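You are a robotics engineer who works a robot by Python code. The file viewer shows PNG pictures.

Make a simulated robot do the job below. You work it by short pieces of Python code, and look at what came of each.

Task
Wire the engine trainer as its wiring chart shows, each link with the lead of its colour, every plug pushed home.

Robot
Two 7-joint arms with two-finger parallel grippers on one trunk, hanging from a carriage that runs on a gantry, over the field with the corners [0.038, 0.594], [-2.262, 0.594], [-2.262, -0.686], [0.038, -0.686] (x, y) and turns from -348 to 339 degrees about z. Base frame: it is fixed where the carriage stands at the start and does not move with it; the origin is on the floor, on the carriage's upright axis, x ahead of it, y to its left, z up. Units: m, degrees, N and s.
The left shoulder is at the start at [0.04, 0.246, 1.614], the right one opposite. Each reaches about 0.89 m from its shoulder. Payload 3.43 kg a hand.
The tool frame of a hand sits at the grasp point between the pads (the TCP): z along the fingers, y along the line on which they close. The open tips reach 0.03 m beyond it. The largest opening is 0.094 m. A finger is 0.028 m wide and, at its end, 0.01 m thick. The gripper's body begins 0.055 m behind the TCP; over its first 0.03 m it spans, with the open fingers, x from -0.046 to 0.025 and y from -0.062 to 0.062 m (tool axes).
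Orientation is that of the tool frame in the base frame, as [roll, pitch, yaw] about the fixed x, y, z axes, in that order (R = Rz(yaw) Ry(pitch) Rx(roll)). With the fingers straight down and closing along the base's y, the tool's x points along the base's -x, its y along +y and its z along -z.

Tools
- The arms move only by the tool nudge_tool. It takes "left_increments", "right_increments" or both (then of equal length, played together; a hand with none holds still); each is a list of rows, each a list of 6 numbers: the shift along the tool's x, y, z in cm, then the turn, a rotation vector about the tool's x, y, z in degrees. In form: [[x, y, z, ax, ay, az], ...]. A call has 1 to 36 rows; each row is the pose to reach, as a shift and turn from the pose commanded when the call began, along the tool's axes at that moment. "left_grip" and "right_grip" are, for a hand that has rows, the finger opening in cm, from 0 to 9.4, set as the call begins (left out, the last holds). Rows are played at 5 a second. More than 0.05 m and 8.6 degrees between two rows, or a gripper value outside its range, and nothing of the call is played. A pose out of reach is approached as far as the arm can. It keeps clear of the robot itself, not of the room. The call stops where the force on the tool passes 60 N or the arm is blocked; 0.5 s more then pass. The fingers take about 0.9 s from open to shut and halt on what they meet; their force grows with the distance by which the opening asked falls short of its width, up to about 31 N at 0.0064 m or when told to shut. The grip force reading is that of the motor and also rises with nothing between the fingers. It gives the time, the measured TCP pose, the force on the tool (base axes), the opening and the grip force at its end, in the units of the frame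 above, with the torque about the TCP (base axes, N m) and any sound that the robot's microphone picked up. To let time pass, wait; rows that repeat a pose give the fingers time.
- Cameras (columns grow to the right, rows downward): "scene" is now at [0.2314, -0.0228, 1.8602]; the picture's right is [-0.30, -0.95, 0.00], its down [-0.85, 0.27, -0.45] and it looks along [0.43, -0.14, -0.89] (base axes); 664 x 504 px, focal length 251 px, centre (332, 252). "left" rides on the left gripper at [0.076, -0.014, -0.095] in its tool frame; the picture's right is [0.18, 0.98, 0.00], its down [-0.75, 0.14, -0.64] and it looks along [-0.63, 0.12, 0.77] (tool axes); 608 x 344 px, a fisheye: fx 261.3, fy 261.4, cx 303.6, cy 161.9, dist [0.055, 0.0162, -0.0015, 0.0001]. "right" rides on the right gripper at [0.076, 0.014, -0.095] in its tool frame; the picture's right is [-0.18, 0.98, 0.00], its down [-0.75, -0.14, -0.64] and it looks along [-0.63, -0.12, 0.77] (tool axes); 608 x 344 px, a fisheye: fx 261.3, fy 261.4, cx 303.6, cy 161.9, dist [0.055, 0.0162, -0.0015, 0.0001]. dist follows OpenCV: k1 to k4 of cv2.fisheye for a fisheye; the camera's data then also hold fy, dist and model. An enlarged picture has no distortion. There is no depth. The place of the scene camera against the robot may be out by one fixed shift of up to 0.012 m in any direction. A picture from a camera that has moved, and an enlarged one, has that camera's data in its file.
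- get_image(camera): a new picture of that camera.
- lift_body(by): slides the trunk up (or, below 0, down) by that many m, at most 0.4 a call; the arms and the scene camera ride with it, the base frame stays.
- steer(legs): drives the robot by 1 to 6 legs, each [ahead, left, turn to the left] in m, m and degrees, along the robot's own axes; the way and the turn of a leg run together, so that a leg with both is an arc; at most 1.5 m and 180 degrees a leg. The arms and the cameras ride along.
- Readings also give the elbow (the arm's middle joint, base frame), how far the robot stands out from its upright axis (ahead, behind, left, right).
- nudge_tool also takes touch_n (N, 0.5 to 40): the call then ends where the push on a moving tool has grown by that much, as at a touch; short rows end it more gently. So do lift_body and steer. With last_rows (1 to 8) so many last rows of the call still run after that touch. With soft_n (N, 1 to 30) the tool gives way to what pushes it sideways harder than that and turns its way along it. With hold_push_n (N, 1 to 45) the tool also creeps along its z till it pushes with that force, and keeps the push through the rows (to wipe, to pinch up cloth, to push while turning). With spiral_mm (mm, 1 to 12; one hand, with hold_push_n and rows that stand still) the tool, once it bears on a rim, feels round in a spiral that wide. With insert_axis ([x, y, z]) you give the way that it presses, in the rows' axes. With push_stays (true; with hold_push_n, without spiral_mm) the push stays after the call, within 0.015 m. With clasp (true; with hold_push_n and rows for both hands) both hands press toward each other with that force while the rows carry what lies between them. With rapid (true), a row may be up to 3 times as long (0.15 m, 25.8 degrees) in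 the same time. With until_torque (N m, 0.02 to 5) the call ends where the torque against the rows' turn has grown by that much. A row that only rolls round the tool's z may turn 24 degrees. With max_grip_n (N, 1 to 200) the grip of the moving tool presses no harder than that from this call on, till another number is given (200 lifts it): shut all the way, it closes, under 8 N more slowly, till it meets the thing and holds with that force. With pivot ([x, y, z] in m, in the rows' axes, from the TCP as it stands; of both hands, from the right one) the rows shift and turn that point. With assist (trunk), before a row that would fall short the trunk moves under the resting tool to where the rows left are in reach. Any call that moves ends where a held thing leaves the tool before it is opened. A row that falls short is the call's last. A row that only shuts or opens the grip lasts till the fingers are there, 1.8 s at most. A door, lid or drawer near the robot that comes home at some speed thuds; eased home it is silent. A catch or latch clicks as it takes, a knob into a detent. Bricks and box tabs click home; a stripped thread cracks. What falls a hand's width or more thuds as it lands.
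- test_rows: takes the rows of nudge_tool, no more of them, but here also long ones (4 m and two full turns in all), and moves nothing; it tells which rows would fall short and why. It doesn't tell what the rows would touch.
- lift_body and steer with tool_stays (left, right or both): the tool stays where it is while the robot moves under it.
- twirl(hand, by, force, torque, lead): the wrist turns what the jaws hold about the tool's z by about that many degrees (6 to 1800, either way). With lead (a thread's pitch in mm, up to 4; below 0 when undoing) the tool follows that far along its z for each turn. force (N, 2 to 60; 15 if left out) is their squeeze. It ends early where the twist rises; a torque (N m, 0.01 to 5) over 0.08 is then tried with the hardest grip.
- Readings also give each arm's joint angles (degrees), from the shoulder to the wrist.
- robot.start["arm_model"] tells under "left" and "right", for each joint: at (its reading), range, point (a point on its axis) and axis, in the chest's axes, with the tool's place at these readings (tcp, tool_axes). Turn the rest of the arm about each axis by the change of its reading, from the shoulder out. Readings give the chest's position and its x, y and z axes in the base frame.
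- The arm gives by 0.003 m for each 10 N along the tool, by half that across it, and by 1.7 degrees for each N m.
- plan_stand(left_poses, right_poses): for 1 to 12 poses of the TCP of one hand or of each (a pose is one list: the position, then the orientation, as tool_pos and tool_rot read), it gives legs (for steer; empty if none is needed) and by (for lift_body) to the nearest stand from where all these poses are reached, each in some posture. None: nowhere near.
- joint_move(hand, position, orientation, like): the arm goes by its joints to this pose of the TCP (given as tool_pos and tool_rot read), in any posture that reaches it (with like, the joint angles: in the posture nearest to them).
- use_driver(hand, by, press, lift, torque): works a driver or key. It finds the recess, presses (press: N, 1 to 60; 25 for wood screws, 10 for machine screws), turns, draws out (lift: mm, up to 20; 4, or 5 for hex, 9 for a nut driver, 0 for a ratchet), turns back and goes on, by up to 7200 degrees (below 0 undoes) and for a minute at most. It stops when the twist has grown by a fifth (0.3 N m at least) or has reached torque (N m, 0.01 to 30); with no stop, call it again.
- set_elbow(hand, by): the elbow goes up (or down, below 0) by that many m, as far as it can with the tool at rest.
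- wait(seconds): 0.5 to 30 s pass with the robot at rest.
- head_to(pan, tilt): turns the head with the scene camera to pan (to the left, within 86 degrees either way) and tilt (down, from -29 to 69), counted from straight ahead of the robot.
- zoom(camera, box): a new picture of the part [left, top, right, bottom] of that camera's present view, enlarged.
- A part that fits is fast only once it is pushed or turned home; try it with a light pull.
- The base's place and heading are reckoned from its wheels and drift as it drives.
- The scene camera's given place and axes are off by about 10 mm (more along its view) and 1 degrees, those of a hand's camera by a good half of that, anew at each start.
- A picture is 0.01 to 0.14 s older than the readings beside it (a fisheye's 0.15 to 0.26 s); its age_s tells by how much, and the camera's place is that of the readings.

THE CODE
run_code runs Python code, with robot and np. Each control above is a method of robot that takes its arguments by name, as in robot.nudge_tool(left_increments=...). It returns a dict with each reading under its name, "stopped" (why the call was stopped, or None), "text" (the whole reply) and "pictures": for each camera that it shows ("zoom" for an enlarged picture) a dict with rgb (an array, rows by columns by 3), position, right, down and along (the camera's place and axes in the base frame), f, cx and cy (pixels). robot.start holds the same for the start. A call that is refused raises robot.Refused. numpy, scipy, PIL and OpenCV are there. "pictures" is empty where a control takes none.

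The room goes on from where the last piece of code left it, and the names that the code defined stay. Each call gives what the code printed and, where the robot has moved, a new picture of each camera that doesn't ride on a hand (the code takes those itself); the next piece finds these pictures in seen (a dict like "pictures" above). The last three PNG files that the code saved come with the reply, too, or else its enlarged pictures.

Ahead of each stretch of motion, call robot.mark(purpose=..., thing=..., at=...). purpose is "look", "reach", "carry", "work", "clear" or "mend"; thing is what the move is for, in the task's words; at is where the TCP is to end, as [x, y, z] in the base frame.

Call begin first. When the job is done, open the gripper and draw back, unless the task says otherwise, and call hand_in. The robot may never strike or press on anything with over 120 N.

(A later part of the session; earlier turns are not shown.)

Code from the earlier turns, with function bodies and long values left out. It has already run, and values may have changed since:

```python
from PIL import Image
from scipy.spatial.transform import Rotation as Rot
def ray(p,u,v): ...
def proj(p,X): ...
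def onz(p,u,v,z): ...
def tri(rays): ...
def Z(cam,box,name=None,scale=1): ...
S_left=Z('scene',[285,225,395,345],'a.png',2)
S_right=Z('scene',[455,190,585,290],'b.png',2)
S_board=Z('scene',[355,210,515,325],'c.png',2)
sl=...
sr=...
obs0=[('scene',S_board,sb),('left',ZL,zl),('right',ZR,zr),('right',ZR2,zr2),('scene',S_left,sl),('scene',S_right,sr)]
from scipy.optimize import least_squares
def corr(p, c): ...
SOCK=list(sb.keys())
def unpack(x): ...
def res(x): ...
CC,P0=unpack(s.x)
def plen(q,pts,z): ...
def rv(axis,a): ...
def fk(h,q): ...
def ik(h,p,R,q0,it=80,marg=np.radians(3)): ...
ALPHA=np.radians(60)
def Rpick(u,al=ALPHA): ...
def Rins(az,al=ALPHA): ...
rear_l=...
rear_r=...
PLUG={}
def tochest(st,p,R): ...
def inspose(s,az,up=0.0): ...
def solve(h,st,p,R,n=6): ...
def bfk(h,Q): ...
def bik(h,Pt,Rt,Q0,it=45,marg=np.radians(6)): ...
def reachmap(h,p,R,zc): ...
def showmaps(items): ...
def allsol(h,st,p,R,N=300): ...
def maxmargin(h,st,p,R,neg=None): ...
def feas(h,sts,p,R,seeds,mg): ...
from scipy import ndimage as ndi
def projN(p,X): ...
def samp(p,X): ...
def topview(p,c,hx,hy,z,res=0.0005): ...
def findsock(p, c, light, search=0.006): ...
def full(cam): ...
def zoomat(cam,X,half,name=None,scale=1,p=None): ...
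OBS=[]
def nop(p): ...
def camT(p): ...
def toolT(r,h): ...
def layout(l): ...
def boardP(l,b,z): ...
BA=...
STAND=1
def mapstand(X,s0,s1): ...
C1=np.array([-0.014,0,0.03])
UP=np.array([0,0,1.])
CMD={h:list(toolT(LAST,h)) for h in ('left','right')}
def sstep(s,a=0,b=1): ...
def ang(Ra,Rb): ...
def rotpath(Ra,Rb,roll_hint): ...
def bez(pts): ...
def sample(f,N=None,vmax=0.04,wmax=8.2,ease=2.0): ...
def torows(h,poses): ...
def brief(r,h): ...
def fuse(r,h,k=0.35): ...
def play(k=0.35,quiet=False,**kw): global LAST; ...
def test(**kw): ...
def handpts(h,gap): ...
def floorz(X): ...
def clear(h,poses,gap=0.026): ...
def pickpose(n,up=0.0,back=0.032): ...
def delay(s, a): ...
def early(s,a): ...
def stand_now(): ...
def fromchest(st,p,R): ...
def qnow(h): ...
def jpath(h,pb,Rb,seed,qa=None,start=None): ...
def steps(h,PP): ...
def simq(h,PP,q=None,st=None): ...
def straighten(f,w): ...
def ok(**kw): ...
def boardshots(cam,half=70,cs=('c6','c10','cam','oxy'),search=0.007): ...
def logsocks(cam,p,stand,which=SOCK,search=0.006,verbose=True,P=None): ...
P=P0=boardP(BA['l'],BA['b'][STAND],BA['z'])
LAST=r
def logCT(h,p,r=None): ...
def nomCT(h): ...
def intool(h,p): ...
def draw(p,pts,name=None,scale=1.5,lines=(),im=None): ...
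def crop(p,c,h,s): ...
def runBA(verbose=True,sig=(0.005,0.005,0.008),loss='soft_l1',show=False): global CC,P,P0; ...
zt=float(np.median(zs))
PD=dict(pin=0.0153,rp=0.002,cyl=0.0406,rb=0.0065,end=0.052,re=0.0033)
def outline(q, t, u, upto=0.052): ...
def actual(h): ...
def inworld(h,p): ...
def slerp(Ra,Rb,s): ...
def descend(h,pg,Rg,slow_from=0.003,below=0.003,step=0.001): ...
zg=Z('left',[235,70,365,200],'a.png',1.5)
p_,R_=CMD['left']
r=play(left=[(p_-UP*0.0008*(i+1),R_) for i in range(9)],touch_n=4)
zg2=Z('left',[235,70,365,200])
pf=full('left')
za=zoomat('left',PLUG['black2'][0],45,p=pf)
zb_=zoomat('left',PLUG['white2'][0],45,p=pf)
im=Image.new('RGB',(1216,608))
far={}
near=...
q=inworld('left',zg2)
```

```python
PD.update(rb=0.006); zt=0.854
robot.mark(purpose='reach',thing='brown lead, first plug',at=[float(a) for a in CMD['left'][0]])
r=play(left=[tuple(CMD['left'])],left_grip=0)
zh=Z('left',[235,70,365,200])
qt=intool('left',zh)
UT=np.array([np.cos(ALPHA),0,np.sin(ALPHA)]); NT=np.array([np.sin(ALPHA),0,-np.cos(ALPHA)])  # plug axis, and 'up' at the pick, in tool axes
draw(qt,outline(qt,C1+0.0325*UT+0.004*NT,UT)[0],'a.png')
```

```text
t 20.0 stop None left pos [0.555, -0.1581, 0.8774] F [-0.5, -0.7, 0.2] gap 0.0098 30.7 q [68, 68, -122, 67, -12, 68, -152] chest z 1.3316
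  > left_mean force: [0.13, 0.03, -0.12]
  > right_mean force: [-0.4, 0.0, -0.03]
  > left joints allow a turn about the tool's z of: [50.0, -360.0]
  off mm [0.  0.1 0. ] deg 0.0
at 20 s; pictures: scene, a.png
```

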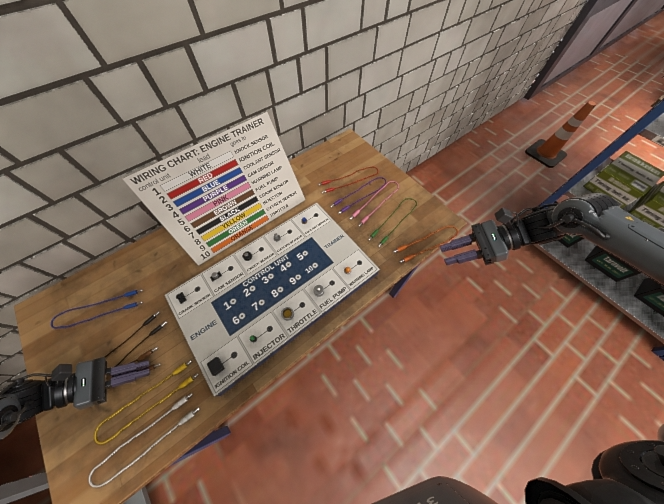

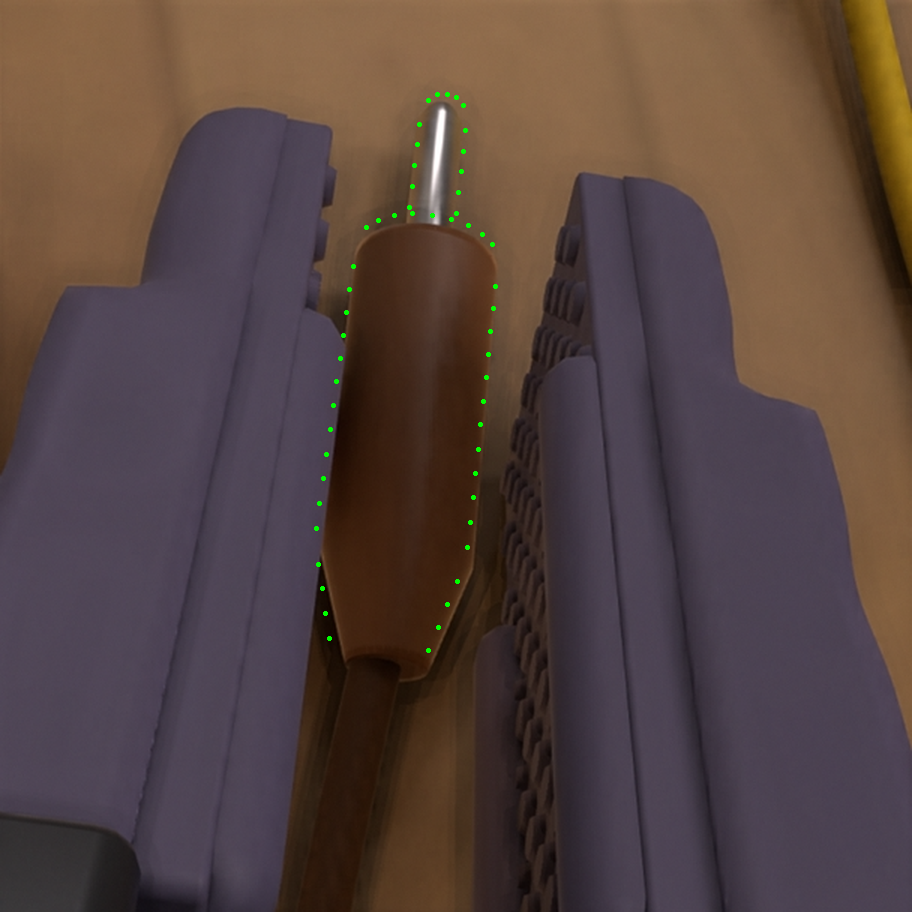

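```python
def fitedges(q,posef,x0,prior,upto=0.05,rng_px=(14,7,4),use=('pin','body','tip','face')):
    x=np.array(x0,float); im=ndi.gaussian_filter(q['rgb'].astype(float),(0.8,0.8,0))
    for R_ in rng_px:
        X,Nn,lab=outline(q,*posef(x),upto); uv=projN(q,X); n2=projN(q,X+Nn*1e-4)-uv; n2/=np.linalg.norm(n2,axis=1)[:,None]; t2=n2[:,::-1]*[1,-1]
        o=np.arange(-R_,R_+0.01,0.5); pr=0
        for a in(-2,0,2):
            U=uv[:,None]+n2[:,None]*o[None,:,None]+(a*t2*np.isin(lab,('pin','body'))[:,None])[:,None]-0.5
            pr=pr+np.stack([ndi.map_coordinates(im[...,c],[U[...,1],U[...,0]],order=1,mode='nearest') for c in range(3)],-1)/3
        g=np.linalg.norm(np.gradient(pr,axis=1),axis=2)*np.exp(-0.5*(o/(0.9*R_))**2); k=g.argmax(1); tgt=uv+n2*o[k][:,None]
        w=np.isin(lab,use)*np.where(lab=='pin',0.4,np.where(lab=='tip',0.5,1.0))*np.minimum(1,g.max(1)/2.0)
        def res(y):
            Xy=outline(q,*posef(y),upto)[0]; return np.r_[w*((projN(q,Xy)-tgt)*n2).sum(1),(y-x0)/prior]
        s_=least_squares(res,x,loss='cauchy',f_scale=1.0,x_scale=prior); x=s_.x
    e=np.abs(s_.fun[:len(w)][w>0.2]); return x,float(np.median(e))
def handpose(y): # back, height, side, pitch, yaw; pitch turns about the grip
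    u=rv(NT,y[4])@rv([0,1,0],y[3])@UT
    return C1-0.004*UT+y[1]*NT+np.array([0,y[2],0])+(y[0]+0.004)*u,u
zh=Z('left',[235,70,365,200]); qt=intool('left',zh)
x,e=fitedges(qt,handpose,[0.032,0.004,0,0,0],np.array([0.003,0.001,0.001,0.01,0.02])); print((x[:3]*1e3).round(1),np.degrees(x[3:]).round(1),e)
draw(qt,outline(qt,*handpose(x))[0],'a.png')
```

```text
[33.6  2.6  0.6] [-6.2  1.2] 0.3990013929821752
at 20 s; pictures: a.png
```

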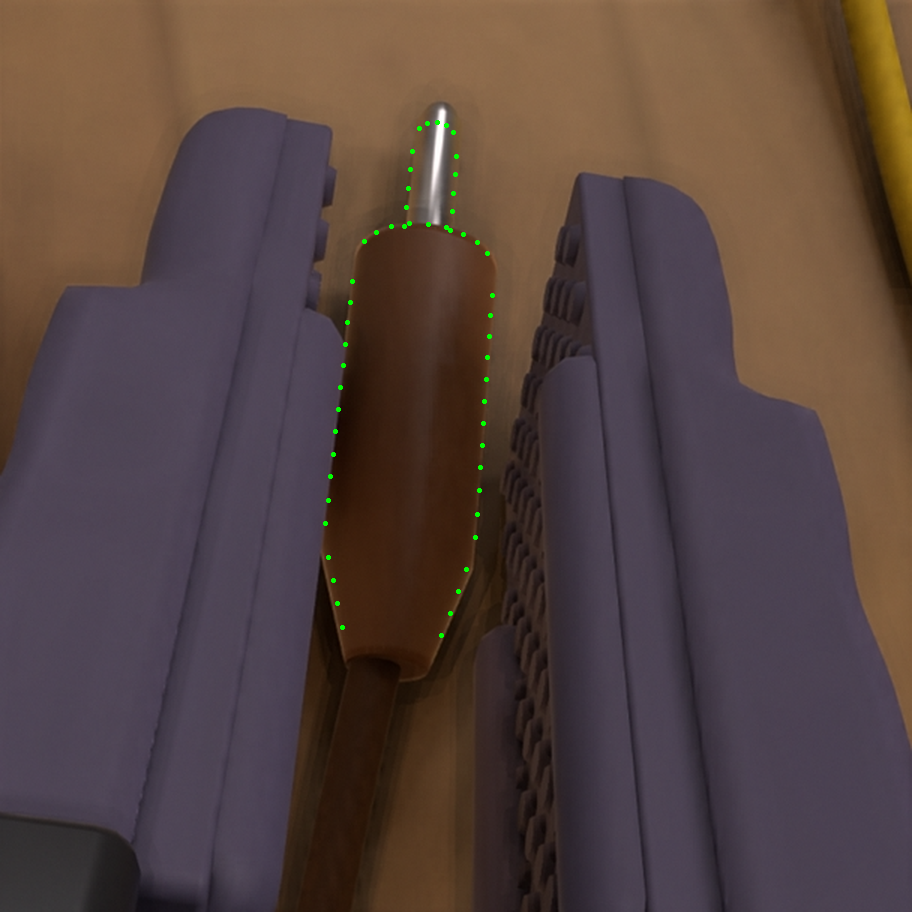

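```python
def settle():
    global LAST
    LAST=robot.wait(seconds=0.5); return LAST
brief(settle(),'left')
zh=Z('left',[235,70,365,200]); qt=intool('left',zh)
x,e=fitedges(qt,handpose,[0.032,0.004,0,0,0],np.array([0.003,0.0001,0.001,0.001,0.02])); print((x[:3]*1e3).round(1),np.degrees(x[3:]).round(1),e)
draw(qt,outline(qt,*handpose(x))[0],'a.png')
```

```text
t 20.5 stop None left pos [0.5551, -0.1581, 0.8774] F [-0.3, -0.4, -0.6] gap 0.0098 31.1 q [68, 68, -122, 67, -12, 68, -152] chest z 1.3316
  > left_mean force: [0.13, 0.23, 0.1]
  > right_mean force: [-0.03, 0.15, 0.29]
[31.7  4.   0.9] [-0.   1.9] 0.8735788578485943
at 21 s; pictures: scene, a.png
```

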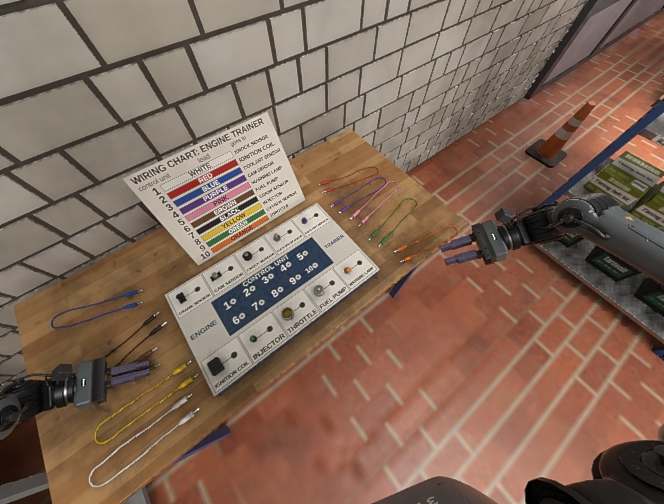

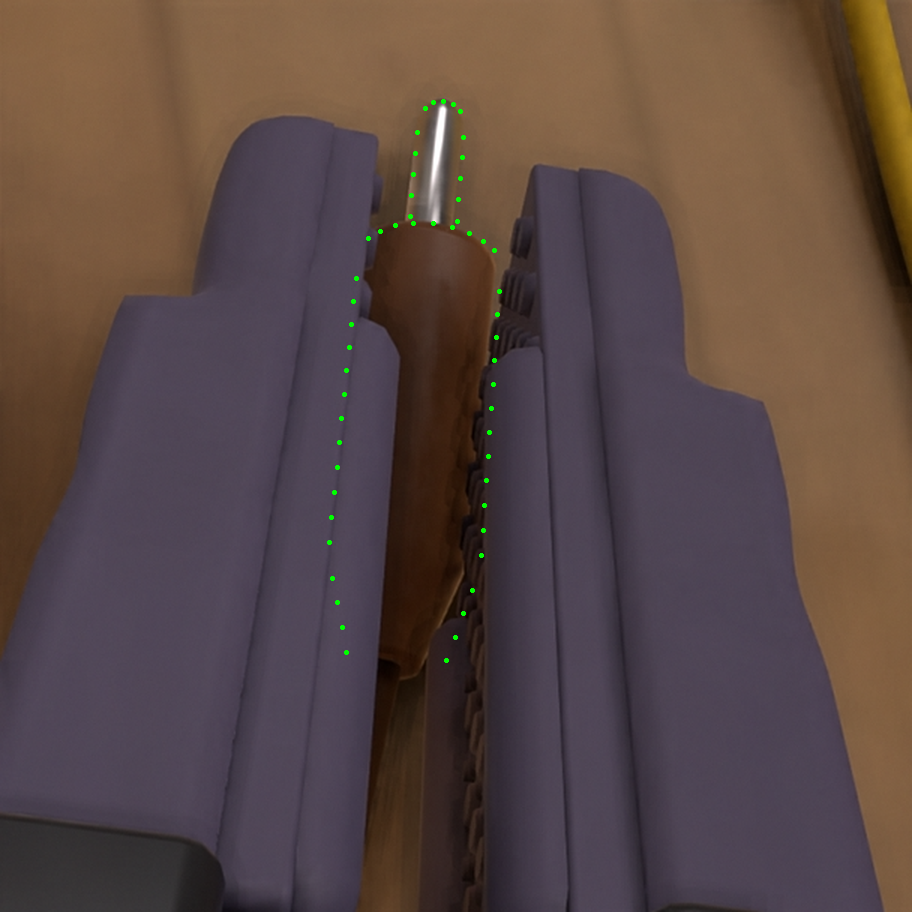

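```python
def carrypath(h,tipT,target,az,lift=0.10,drop=0.06,via=None,r0=0.12,r1=0.95,start=None,Rb=None,hint=None):
    pa,Ra=start or CMD[h]; Rb=Rins(az) if Rb is None else Rb
    fr,ph,sw=rotpath(Ra,Rb,(-170 if h=='left' else 170) if hint is None else hint)
    ta=pa+Ra@tipT; pts=[ta,ta+UP*lift]+([np.array(v) for v in via] if via else [])+[target+UP*drop,target]; B=bez(pts)
    def f(s):
        t=np.clip((s-r0)/(r1-r0),0,1); t=0.5*t+0.5*sstep(t); R=fr(t); return B(s)-R@tipT,R
    return f,ph
def report(h,PP,gap=0.028):
    print(len(PP),steps(h,PP),'clear',clear(h,PP,gap)); Q=simq(h,PP); print(Q[[len(Q)//3,2*len(Q)//3,-1]].round(),'maxerr',Q[:,7].max().round(1)); o=ok(**{h:PP}); print('in reach',o)
    if not o: test(**{h:PP})
    return o
TIP={'left':handpose([0.0317,0.0042,0.0006,0,0])[0]}
f,ph=carrypath('left',TIP['left'],P['c6']+UP*0.015,60,lift=0.14,drop=0.08); PP=sample(f); print(ph)
if report('left',PP,0.012):
    robot.mark(purpose='carry',thing='brown lead, first plug to control unit 6',at=[float(a) for a in PP[-1][0]])
    r=play(left=PP); settle()
    zi=Z('left',[235,40,365,170],'a.png',1.5); Image.fromarray(full('left')['rgb']).save('b.png')
    zoomat('scene',P['c6']+np.array([0.03,0.15,0]),110,'c.png',1.6)
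```

```text
-169.94231613082812
25 (np.float64(0.0292), np.float64(8.02)) clear [13, 41, 62, 74, 83, 90, 96, 101, 106, 100, 102, 80, 80, 80, 79, 78, 77, 75, 73, 70, 66, 61, 53, 42, 33]
[[  89.   78. -117.   97.  -42.   43.  -97.    0.]
 [  88.   68. -108.  106.  -48.   26.  -20.    0.]
 [  81.   52. -104.  100.  -52.   15.   39.    0.]] maxerr 0.0
in reach True
t 25.9 stop None left pos [0.5215, -0.4219, 0.9532] F [-0.5, 0.6, -0.5] gap 0.0097 31.0 q [80, 52, -102, 100, -53, 15, 38] chest z 1.3339
  > left joints allow a turn about the tool's z of: [220.0, -140.0]
  off mm [ 1.4  0.7 -0.9] deg 0.22
at 26 s; pictures: scene, a.png, b.png, c.png
```

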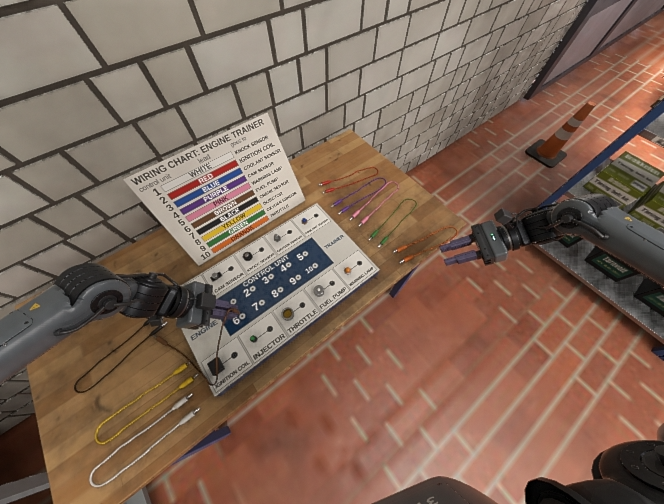

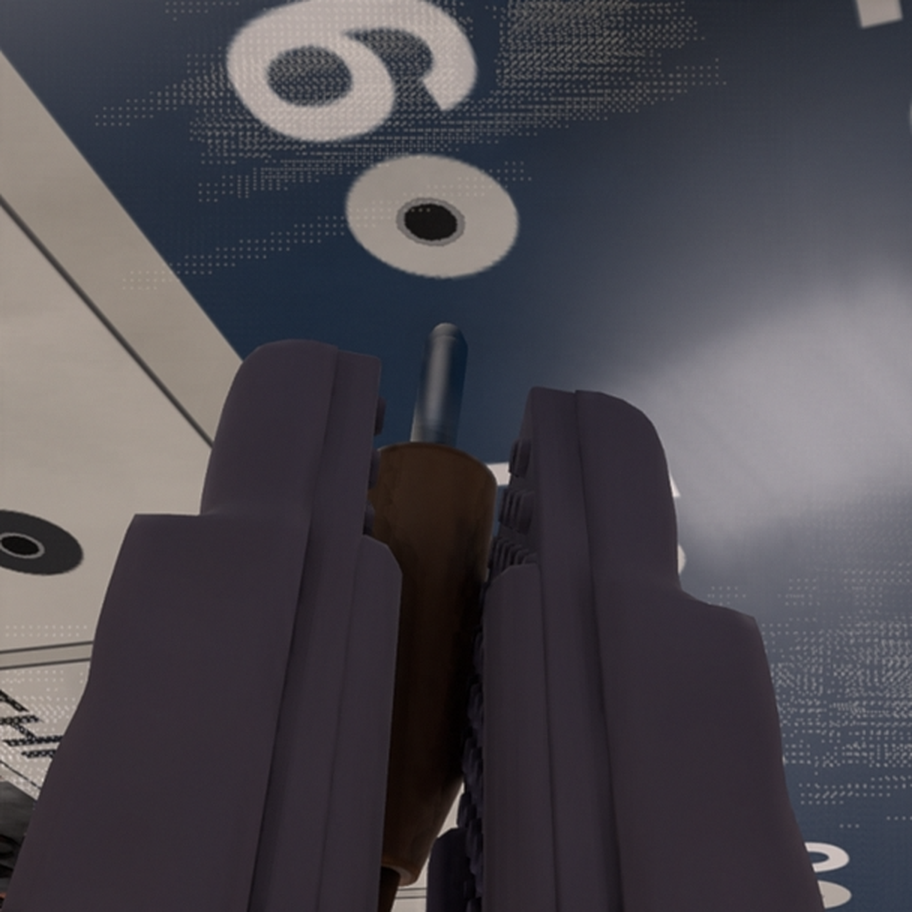

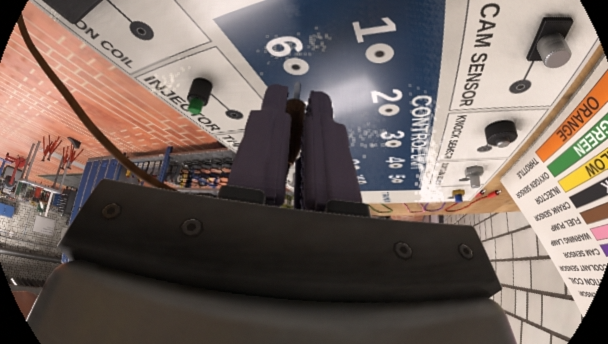

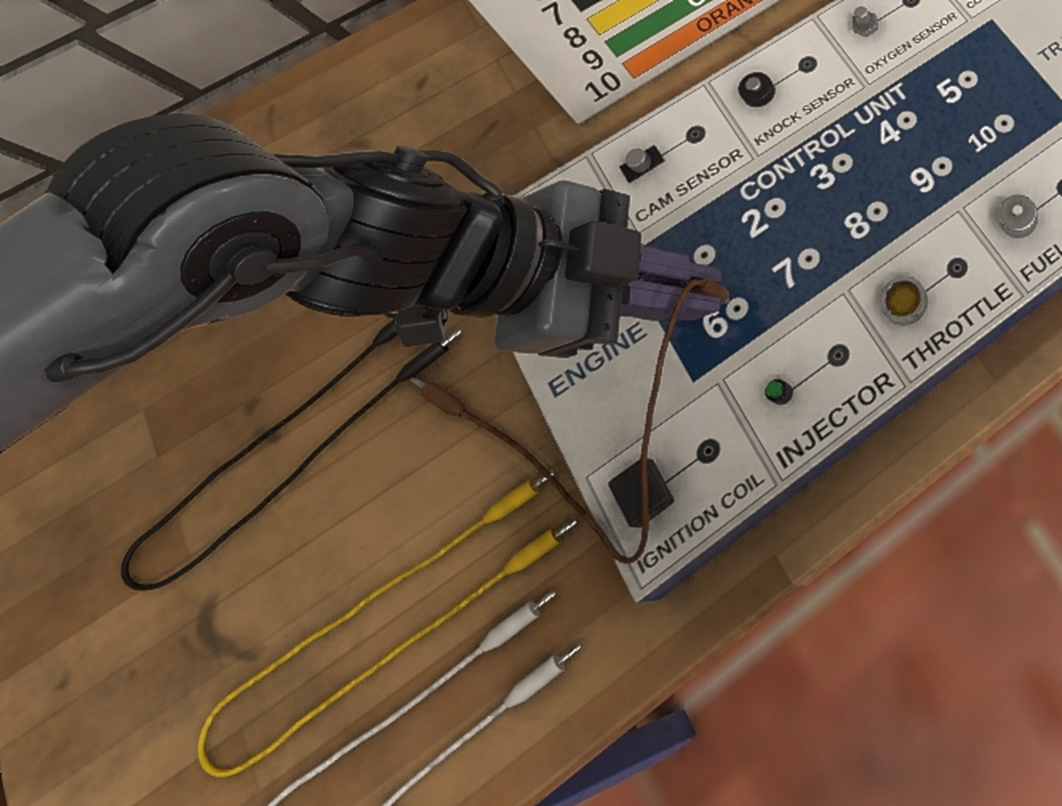

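```python
def closeshots(h,n,extra=3,half=45):
    p=full(h); logCT(h,p); q=corr(p,CC[h]); out={}; n0=len(OBS)
    cand=[m for m in SOCK if m!=n and m not in DONE and 20<proj(q,P[m])[0]<588 and 8<proj(q,P[m])[1]<190]
    cand.sort(key=lambda m:np.linalg.norm(P[m]-q['position']))
    for m in [n]+cand[:extra+4]:
        if m in out: continue
        z_=zoomat(h,P[m],half,p=p); out.update(logsocks(h,z_,STAND,which=[a for a in [n]+cand if a not in out and np.linalg.norm(P[a]-q['position'])<0.33],search=0.005,verbose=False,P=P))
    return out,OBS[n0:]
def pnp(h,obs):
    # board in the tool frame: pose of the tool that explains the sockets seen
    pw,Rw=actual(h); qs=[(intool(h,p),n,uv) for _,_,p,n,uv in obs]
    def res(x):
        R=Rot.from_rotvec(x[3:]).as_matrix()@Rw
        return np.r_[np.concatenate([(proj(q,R.T@(P[n]-pw-x[:3]))-uv)*min(1,900/q['f'])/0.4 for q,n,uv in qs]),x[:2]/0.003,x[2]/0.0012,x[3:]/0.003]
    s_=least_squares(res,np.zeros(6),x_scale=1e-3,loss='soft_l1',f_scale=2); x=s_.x
    return pw+x[:3],Rot.from_rotvec(x[3:]).as_matrix()@Rw,x,float(np.sqrt(np.mean(s_.fun**2)))
DONE=[]
out,ob=closeshots('left','c6'); print({n:((v-P[n])*1e3).round(1)[:2].tolist() for n,v in out.items()})
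runBA()
pw,Rw,x,e=pnp('left',ob); print((x[:3]*1e3).round(1),np.degrees(x[3:]).round(2),e)
qt=intool('left',zi)
x,e=fitedges(qt,handpose,[0.0317,0.0042,0.0006,0,0],np.array([0.002,0.00005,0.0003,0.0005,0.005]),upto=0.024); print((x[:3]*1e3).round(1),np.degrees(x[3:]).round(1),e)
tip=pw+Rw@handpose(x)[0]; print('tip - socket',((tip-P['c6'])*1e3).round(1))
zs_=zoomat('scene',P['c6']+UP*0.02,25); qs_=corr(zs_,CC['scene'])
im=Image.new('RGB',(1272,608)); im.paste(draw(qt,list(outline(qt,*handpose(x),0.024)[0])+[Rw.T@(P['c6']-pw)],scale=1),(0,0)); im.paste(draw(qs_,[P['c6'],tip,tip+UP*0.016,tip+UP*0.053],scale=1),(608,0)); im.save('a.png')
```

```text
{'c6': [-2.1, -0.6], 'c1': [-1.8, -0.6], 'ign': [-2.6, -0.2], 'c2': [-1.8, -0.9], 'c3': [-1.9, -1.4], 'cam': [-1.5, -0.9], 'knock': [-1.4, -1.6], 'inj': [-2.8, -1.0]}
n 152 rms 0.45 z 0.8889 +- 0.0006 corner [13.   0.9 30.2]
scene [ 1.5  8.4 -6.8] [ 0.85 -0.1  -0.18] sd [0.9 1.1 0.8]
left [4.2 5.6 9.9] [-0.03 -0.06 -0.2 ] sd [0.2 0.4 0.6]
right [ 0.4 -3.1  5.9] [-0.07 -0.42  1.08] sd [0.2 0.4 0.7]
{0: ([0.5603, -0.5663], -0.09), 1: ([0.5607, -0.5666], -0.02)}
[ 2.5  0.2 -0.3] [ 0.08  0.03 -0.01] 0.5371917468981818
[31.9  4.2  0.6] [0.  0.1] 1.1190987821620384
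tip - socket [ 3.6  0.4 13.7]
at 26 s; pictures: a.png
```

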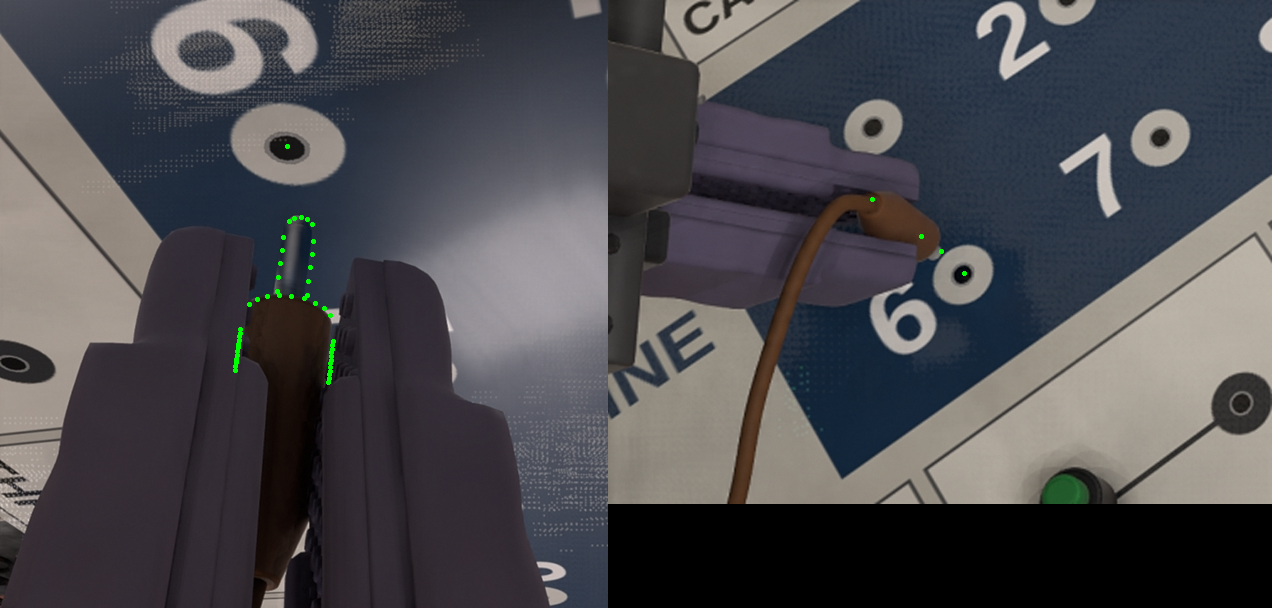

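```python
f_=findsock(qs_,P['c6'].copy(),True,0.003); print(f_); qs2=dict(qs_); qs2['position']=qs_['position']-(f_[0]-P['c6'])
qw=dict(qt); qw['position']=pw+Rw@qt['position']
for k in('right','down','along'): qw[k]=Rw@qt[k]
dray=tip-qw['position']; dray/=np.linalg.norm(dray)
im=Image.new('RGB',(1350,450))
for i,dd in enumerate((0,0.0015,0.003)):
    I=draw(qs2,outline(qs2,tip+dd*dray,Rw@UT)[0],scale=3); im.paste(I.crop((700,480,1150,930)),(450*i,0))
    t_=Rw.T@(tip+dd*dray-pw)-C1; print(dd,(t_@UT).round(4),(t_@NT).round(4),t_[1].round(4))
im.save('a.png')
```

```text
(array([ 0.50862765, -0.44200011,  0.88888822]), np.float64(0.008091666666666669), np.float64(3.61893646311906e-05), np.float64(1.0), np.float64(59.584557175596174))
0 0.0319 0.0042 0.0005
0.0015 0.0329 0.003 0.0006
0.003 0.0338 0.0018 0.0007
at 26 s; pictures: a.png
```

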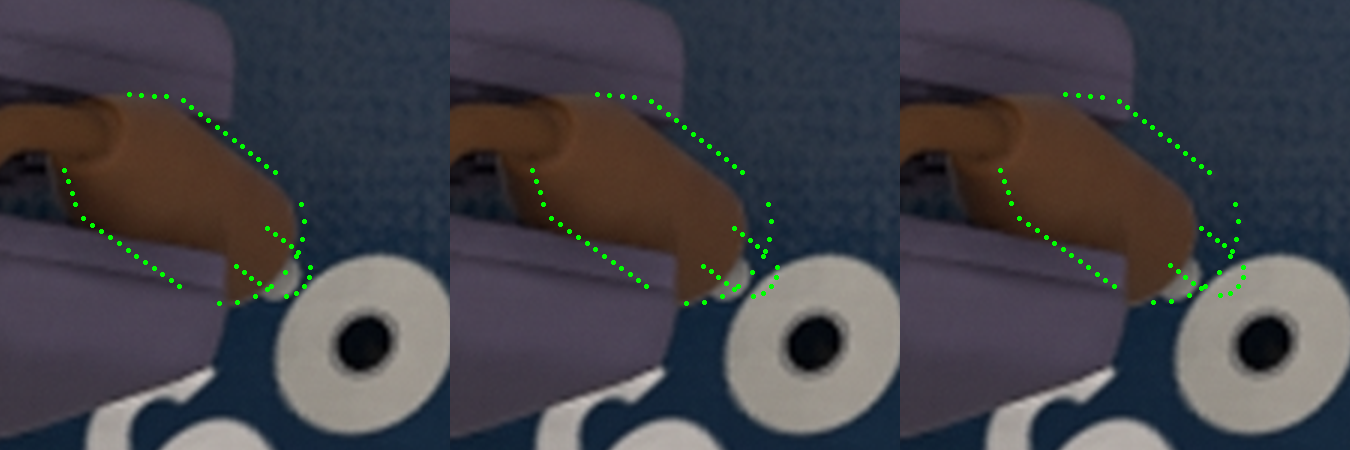

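```python
TIP['left']=handpose([0.0312,0.005,0.0005,0,0])[0]
err=pw+Rw@TIP['left']-P['c6']; print('err',(err*1e3).round(1))
p0,R0=CMD['left']; pin0=p0-err   # commanded TCP place with the tip at the socket's mouth
def feed(h,pin0,R,hs):
    p0=CMD[h][0]; H=p0[2]-pin0[2]; out=[]
    for z in hs:
        s=sstep((H-z)/max(H-0.005,1e-3)); p=p0+(pin0-p0)*s; p[2]=pin0[2]+z; out.append((p,R))
    return out
hs=[0.011,0.008,0.005,0.003,0.0015,0,-0.0015,-0.003,-0.0045,-0.006,-0.008,-0.010]
robot.mark(purpose='work',thing='brown plug into control unit 6',at=[float(a) for a in pin0-UP*0.016])
r=play(left=feed('left',pin0,R0,hs),touch_n=6)
print('depth',((pin0-toolT(r,'left')[0])*1e3).round(1)); settle(); brief(LAST,'left')
zi2=Z('left',[235,40,365,170]); zs_=zoomat('scene',P['c6']+UP*0.02,25)
im=Image.new('RGB',(1272,608)); im.paste(Image.fromarray(zi2['rgb']),(0,0)); im.paste(Image.fromarray(zs_['rgb']),(608,0)); im.save('a.png')
```

```text
err [ 4.   1.1 14.4]
t 29.3 stop None left pos [0.5186, -0.4233, 0.9317] F [3.4, -1.0, 0.5] gap 0.0097 31.0 q [78, 51, -103, 99, -50, 13, 37] chest z 1.3339
  > left joints allow a turn about the tool's z of: [220.0, -140.0]
  off mm [2.  0.1 2.3] deg 0.44
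depth [-2.  -0.1  7.7]
t 29.8 stop None left pos [0.5185, -0.4233, 0.9317] F [3.8, -0.7, 2.2] gap 0.0097 31.3 q [78, 51, -103, 99, -50, 13, 37] chest z 1.3339
  > left_mean force: [3.03, -1.31, 1.91]
  > right_mean force: [-0.06, -0.1, -0.13]
at 30 s; pictures: scene, a.png
```

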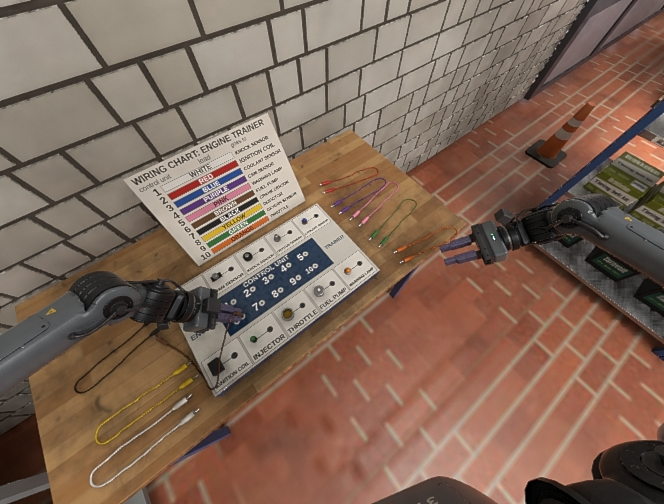

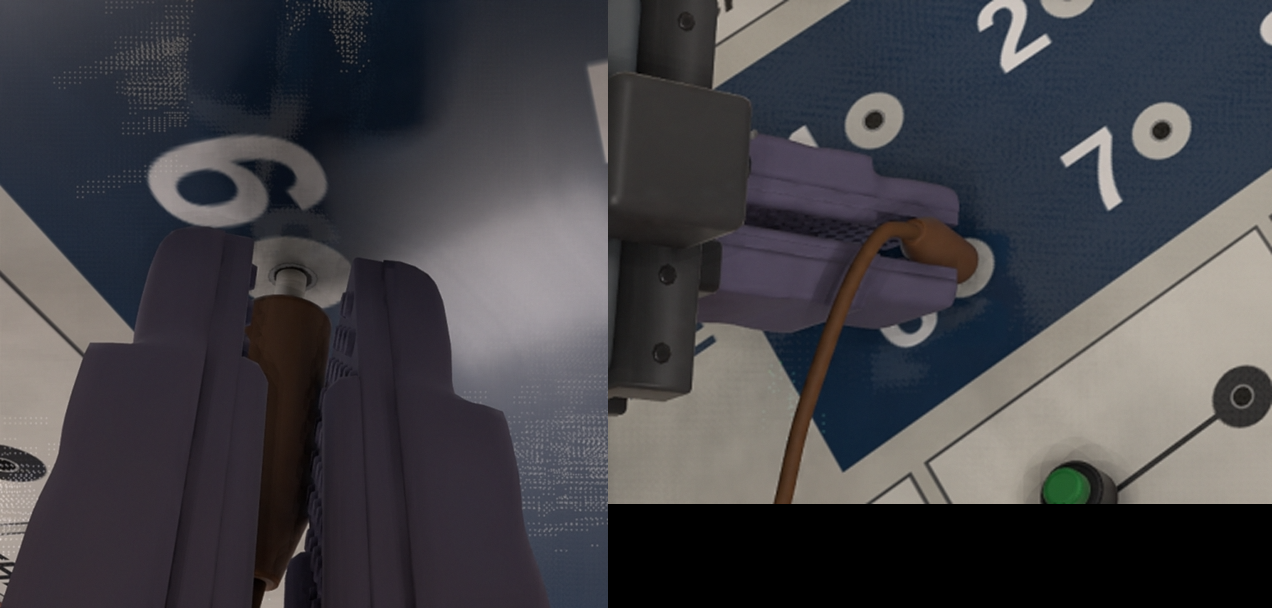

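```python
p0,R0=CMD['left']; p1=p0+np.array([0.0004,-0.0002,0])
r=play(left=[(p1,R0)]*7,hold_push_n=18,insert_axis=[float(a) for a in R0.T@(-UP)])
print('depth',((pin0-toolT(r,'left')[0])*1e3).round(1),r['left_torque'])
def pair(h,n,name='a.png'):
    box=[235,40,365,170] if h=='left' else [225,50,355,180]
    a=Z(h,box); b=zoomat('scene',P[n]+UP*0.02,25)
    im=Image.new('RGB',(1272,608)); im.paste(Image.fromarray(a['rgb']),(0,0)); im.paste(Image.fromarray(b['rgb']),(608,0)); im.save(name); return a,b
zi3,_=pair('left','c6')
```

```text
t 31.4 stop None left pos [0.518, -0.4225, 0.9236] F [-0.9, 1.7, 19.7] gap 0.0097 30.8 q [77, 51, -103, 97, -50, 14, 36] chest z 1.333
  > left_mean force: [0.54, 0.58, 12.58]
  > right_mean force: [-0.1, -0.02, 0.01]
  > left joints allow a turn about the tool's z of: [220.0, -140.0]
  > heard: snap
  off mm [ 0.3  1.1 -6.6] deg 0.84
depth [-1.4 -0.9 15.8] [-0.25, 0.29, -0.04]
at 31 s; pictures: scene, a.png
```

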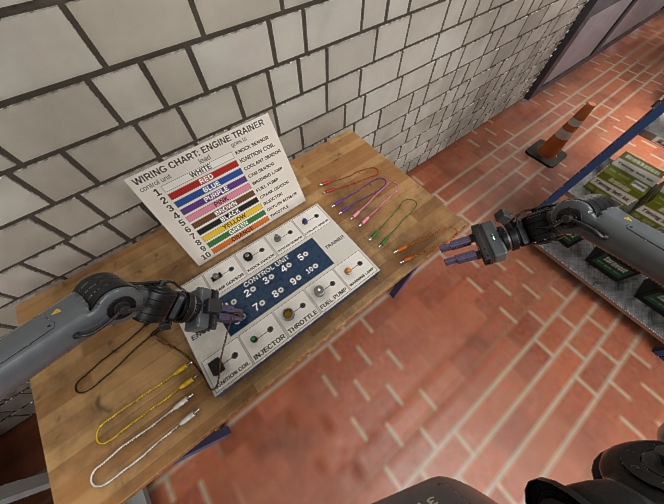

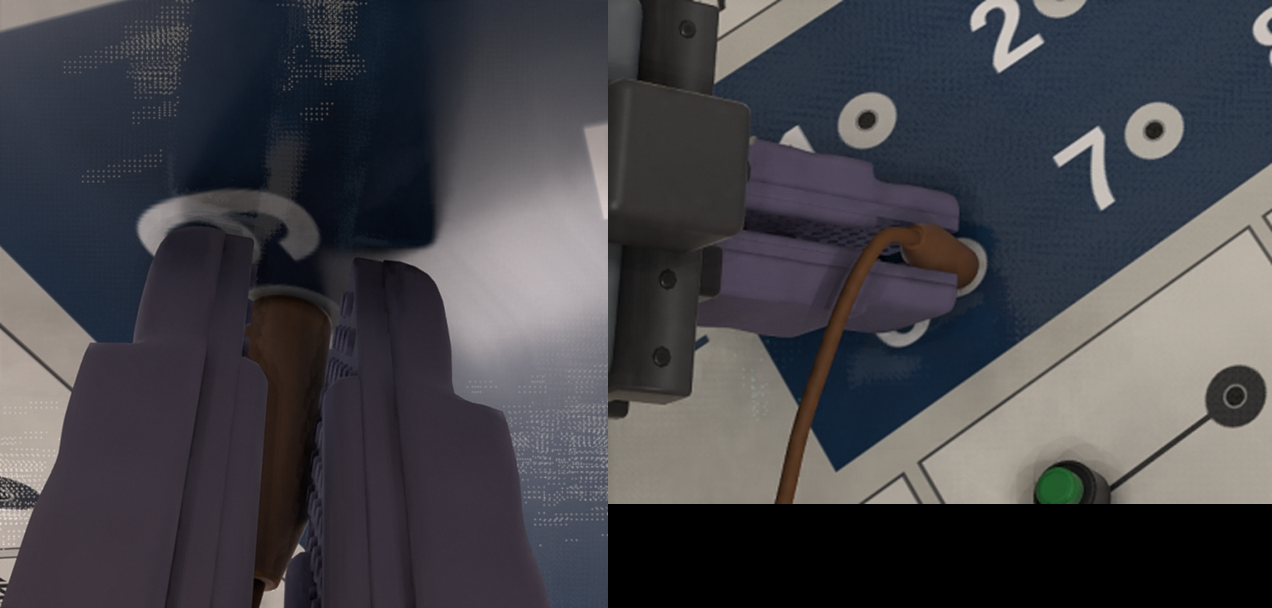

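```python
r=settle(); brief(r,'left'); fuse(r,'left',1.0)
F=r['left_mean force'][2]
p0,R0=CMD['left']; rise=(F+4)*0.00028
robot.mark(purpose='work',thing='brown plug, light pull',at=[float(a) for a in p0+UP*rise])
r=play(left=[(p0+UP*rise*s,R0) for s in (0.5,1,1,1)],k=1.0)
print('rise',rise,'depth',((pin0-toolT(r,'left')[0])*1e3).round(1))
```

```text
t 31.9 stop None left pos [0.5181, -0.4225, 0.9236] F [-2.0, 2.2, 19.8] gap 0.0097 30.9 q [77, 51, -103, 97, -50, 14, 36] chest z 1.3329
  > left_mean force: [-0.91, 1.98, 19.46]
  > right_mean force: [-0.34, 0.09, -0.03]
t 32.9 stop None left pos [0.5176, -0.4229, 0.9239] F [1.6, -1.2, 1.7] gap 0.0097 31.0 q [77, 51, -103, 98, -50, 13, 37] chest z 1.3327
  > left_mean force: [2.6, -0.39, 0.93]
  > right_mean force: [0.08, -0.11, -0.36]
  > left joints allow a turn about the tool's z of: [220.0, -140.0]
  off mm [-0.5 -0.4 -6.3] deg 0.88
rise 0.0065688 depth [-1.  -0.5 15.5]
at 33 s; pictures: scene
```

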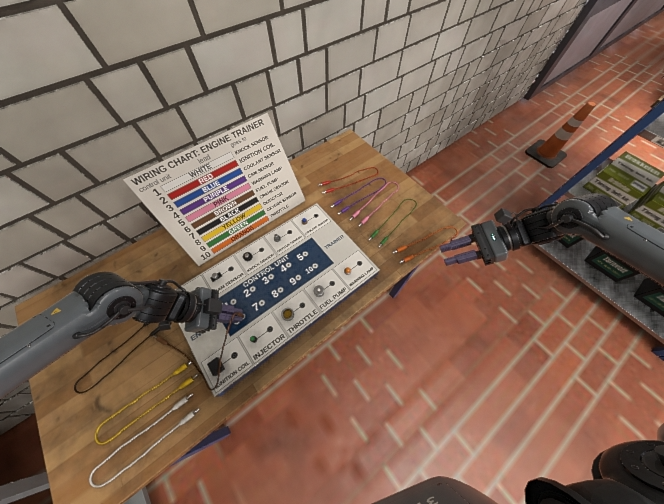

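```python
p0,R0=CMD['left']
r=play(left=[(p0+UP*0.0016,R0)]*3,k=1.0)
print('depth',((pin0-toolT(r,'left')[0])*1e3).round(1))
zi4,_=pair('left','c6')
zB=zoomat('scene',np.array([0.57,-0.25,zt]),60,'b.png',1.6)
```

```text
t 33.6 stop None left pos [0.5175, -0.423, 0.924] F [2.9, -1.7, -2.8] gap 0.0097 31.0 q [77, 51, -103, 98, -50, 13, 37] chest z 1.3328
  > left_mean force: [2.96, -0.95, -2.27]
  > right_mean force: [0.07, 0.29, 0.22]
  > left joints allow a turn about the tool's z of: [220.0, -140.0]
  off mm [-0.1 -0.1 -1.5] deg 0.22
depth [-0.9 -0.4 15.4]
at 34 s; pictures: scene, a.png, b.png
```

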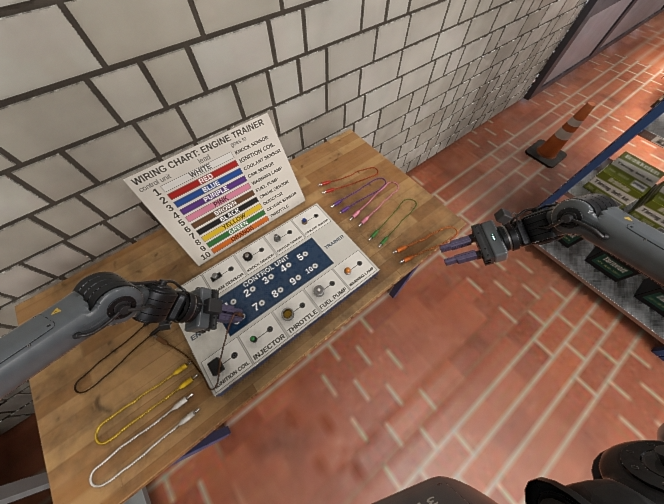

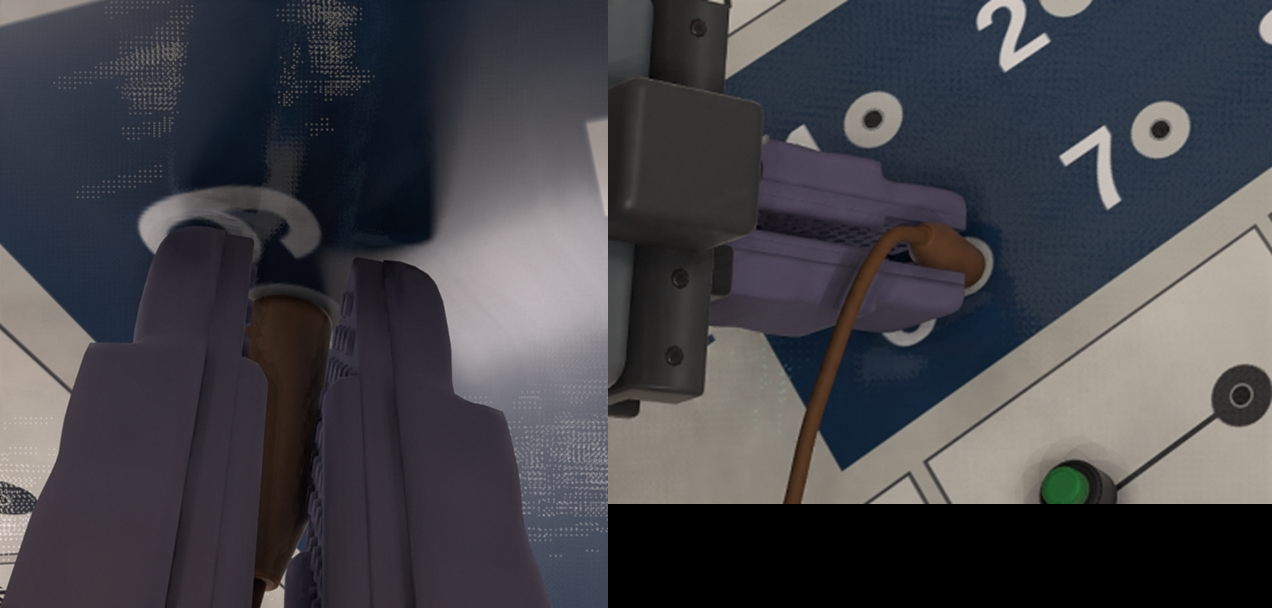

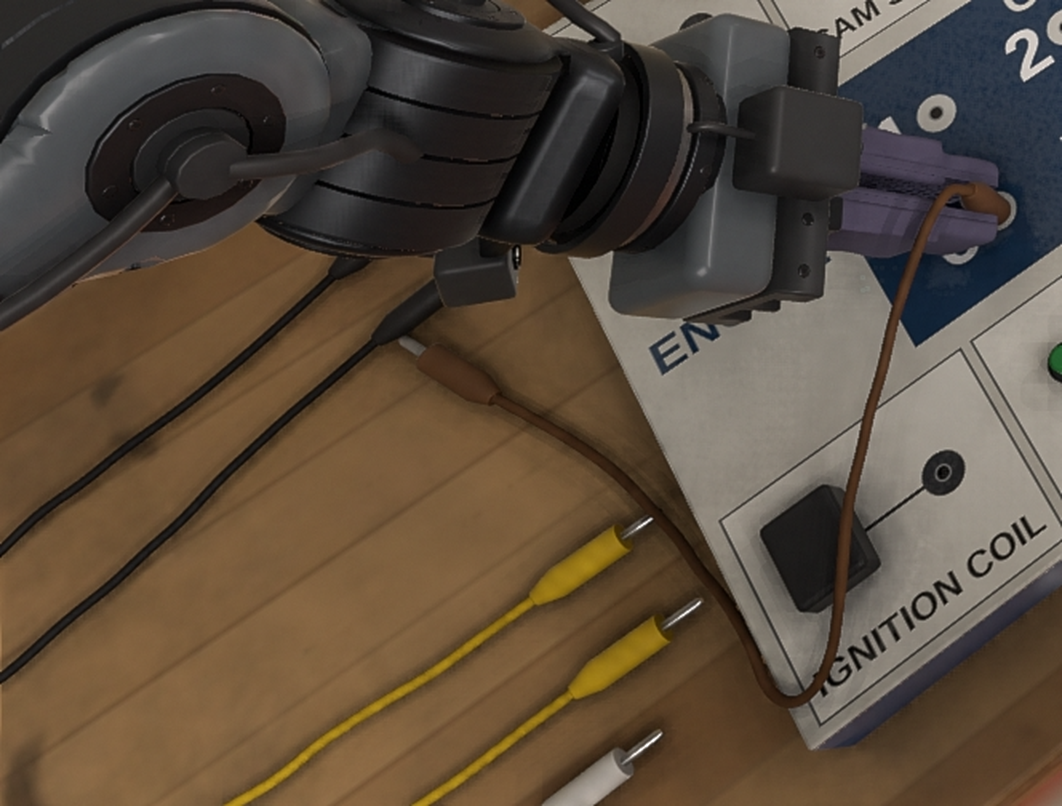

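```python
DONE.append('c6')
def scenecam(p):
    # correct this picture's pose noise by the sockets, where any are in view
    return corr(p,CC['scene'])
q=scenecam(zB); face=onz(q,425/1.6,357/1.6,zt); rear=onz(q,497/1.6,398/1.6,zt); u=(face-rear)/np.linalg.norm(face-rear)
PLUG['brown2']=(face+0.016*u,u); print(PLUG['brown2'],np.degrees(np.arctan2(u[1],u[0])),np.linalg.norm(face-rear))
qb=corr(S_board,CC['scene'])
for n,uv,z in [('bFL',(35,325),BA['z']),('bFR',(918,76),BA['z']),('bNR',(1257,571),BA['z']),('bNL',(272,892),BA['z']),('chartL',(175,224),zt-0.006),('chartR',(828,35),zt-0.006)]: print(n,(onz(qb,uv[0]/2,uv[1]/2,z)-np.r_[BA['b'][0][:2],0]).round(3))
COMP={'crank':(0.016,0.028),'cam':(0.018,0.025),'knock':(0.016,0.026),'oxy':(0.012,0.035),'cool':(0.012,0.032),'ign':(0.028,0.026),'inj':(0.011,0.04),'thr':(0.021,0.024),'fuel':(0.019,0.036),'warn':(0.013,0.022)}
def handpts(h,gap):
    sy=-1 if h=='left' else 1; o=gap/2; L=[]
    for x in(-0.014,0,0.014):
        for y in(-1,1):
            for z in np.linspace(0.03,-0.05,9): L+=[(x,y*(o+(0.01 if z>0.012 else 0.016)),z),(x,y*o,z)]
    for y in np.linspace(-0.062,0.062,13):
        for z in(-0.055,-0.07,-0.085,-0.10,-0.115):
            for x in(-0.025,0,0.025): L.append((x,y,z))
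            if abs(y)<0.025: L.append((-0.048,y,z))
    cc=np.array([0.076,sy*0.014,-0.095]); al=np.array([-0.63,-sy*0.12,0.77]); dn=np.array([-0.75,-sy*0.14,-0.64]); rt=np.cross(dn,al)
    for a in(0.003,-0.016,-0.035):
        for b in(-0.018,0,0.018):
            for c in(-0.018,0,0.018): L.append(cc+a*al+b*dn+c*rt)
    for a in np.arange(0,6.28,0.4): L+=[(0.062*np.cos(a),0.062*np.sin(a),-0.19),(0.045*np.cos(a),0.045*np.sin(a),-0.14)]
    return np.array(L)
def floorz(X,m=0.004,skip=()):
    b=BA['b'][STAND]; c,s=np.cos(b[2]),np.sin(b[2]); x0=X[:,0]-b[0]; y0=X[:,1]-b[1]; x=c*x0+s*y0; y=-s*x0+c*y0; z=np.full(len(X),zt-0.005)
    z[x<-0.24]=0
    on=(x>-0.182-m)&(x<0.136+m)&(np.abs(y)<0.269+m); z[on]=BA['z']
    for n,(r_,h_) in COMP.items(): k=np.hypot(X[:,0]-P[n][0],X[:,1]-P[n][1]-0.046)<r_+m*0.5; z[k]=BA['z']+h_
    for n in DONE:
        if n not in skip: k=np.hypot(X[:,0]-P[n][0],X[:,1]-P[n][1])<0.006+m; z[k]=BA['z']+0.045
    ch=(x>0.186)&(y<0.17)&(y>-0.275); z[ch]=np.maximum(z[ch],zt+np.minimum(0.33,(x[ch]-0.186)*5))
    z[x>0.42]=2
    return z
def clear(h,poses,gap=0.026,skip=(),body=False):
    H=handpts(h,gap); out=[]
    if body: H=H[H[:,2]<-0.02]
    for p,R in poses:
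        X=H@R.T+p; out.append(int(round((X[:,2]-floorz(X,skip=skip)).min()*1e3)))
    return out
def azv(a): return np.array([np.cos(np.radians(a)),np.sin(np.radians(a)),0])
def gpose(c1,az,al=60,up=0):
    R=Rpick(azv(az),np.radians(al)); return np.array([c1[0],c1[1],0.8502+up])-R@C1,R
t,u=PLUG['brown2']; c1=t-0.032*u
for al in (60,55,50,45,40): print(al,[(az,clear('left',[gpose(c1,az,al)],0.03,body=True)[0]) for az in range(30,-31,-10)])
```

```text
(array([ 0.6291269 , -0.21456743,  0.854     ]), array([0.88964039, 0.45666177, 0.        ])) 27.17190623793778 0.03816095302790933
bFL [0.137 0.268 0.889]
bFR [ 0.138 -0.269  0.889]
bNR [-0.18  -0.268  0.889]
bNL [-0.18   0.268  0.889]
chartL [0.195 0.157 0.848]
chartR [ 0.201 -0.267  0.848]
60 [(30, -18), (20, -6), (10, -6), (0, 14), (-10, 14), (-20, 14), (-30, 14)]
55 [(30, -9), (20, 1), (10, 1), (0, 22), (-10, 22), (-20, 22), (-30, 22)]
50 [(30, 0), (20, 8), (10, 8), (0, 30), (-10, 30), (-20, 30), (-30, 30)]
45 [(30, 8), (20, 14), (10, 14), (0, 37), (-10, 37), (-20, 37), (-30, 37)]
40 [(30, 19), (20, 19), (10, 19), (0, 40), (-10, 40), (-20, 40), (-30, 40)]
at 34 s; pictures: none, as the robot has not moved
```

```python
def reachpath(h,pb,Rb,hint,out=0.075,drop=0.07,r0=0.15,r1=0.92,via=None,outdir=None):
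    pa,Ra=CMD[h]; fr,ph,sw=rotpath(Ra,Rb,hint); G=np.array([0,0,0.03])
    d=-Ra[:,2].copy(); d[2]=0; d/=np.linalg.norm(d); od=0.6*d+0.8*UP if outdir is None else np.array(outdir)
    ta=pa+Ra@G; tb=pb+Rb@G; B=bez([ta,ta+od*out,ta+od*out+UP*0.05]+([np.array(v) for v in via] if via else [])+[tb+UP*drop,tb])
    def f(s):
        t=np.clip((s-r0)/(r1-r0),0,1); t=0.5*t+0.5*sstep(t); R=fr(t); return B(s)-R@G,R
    return f,ph
pb,Rb=gpose(c1,-3,60,0.045)
for hint in (120,-240):
    f,ph=reachpath('left',pb,Rb,hint); PP=sample(f); print(ph); report('left',PP,0.044)
```

```text
79.83590652542482
18 (np.float64(0.0282), np.float64(7.7)) clear [10, 33, 48, 56, 61, 66, 69, 70, 69, 68, 69, 83, 75, 66, 68, 75, 55, 46]
[[  87.   68. -105.  121.  -51.  -13.   15.    0.]
 [  80.   79. -114.  130.  -19.  -52.  -40.    0.]
 [  65.   68. -133.  116.   54.  -56. -104.    0.]] maxerr 0.0
in reach True
-280.1640934745752
36 (np.float64(0.0411), np.float64(8.42)) clear [36, 43, 48, 52, 55, 58, 61, 63, 65, 67, 68, 69, 70, 70, 70, 70, 70, 69, 68, 68, 67, 66, 65, 63, 61, 60, 58, 57, 56, 62, 62, 71, 78, 75, 70, 46]
[[ 77.  69. -92. 121. -55. -15. 139.   0.]
 [ -3.   3.  27. 127. -82. -70. 170.   3.]
 [-14. -21.  32. 118. -14. -38. 170.   3.]] maxerr 17.8
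in reach False
test: left hand would fall short: row 20, 21, 22, 23, 24, 25, 35, 36 (row 20: joint 5, 7 at its end (1 is at the shoulder); short by 0.004 m and 8.0 degrees; another posture of the arm reaches the last pose; with assist the robot looks for a place from which the rows are in reach)
at 34 s; pictures: scene
```

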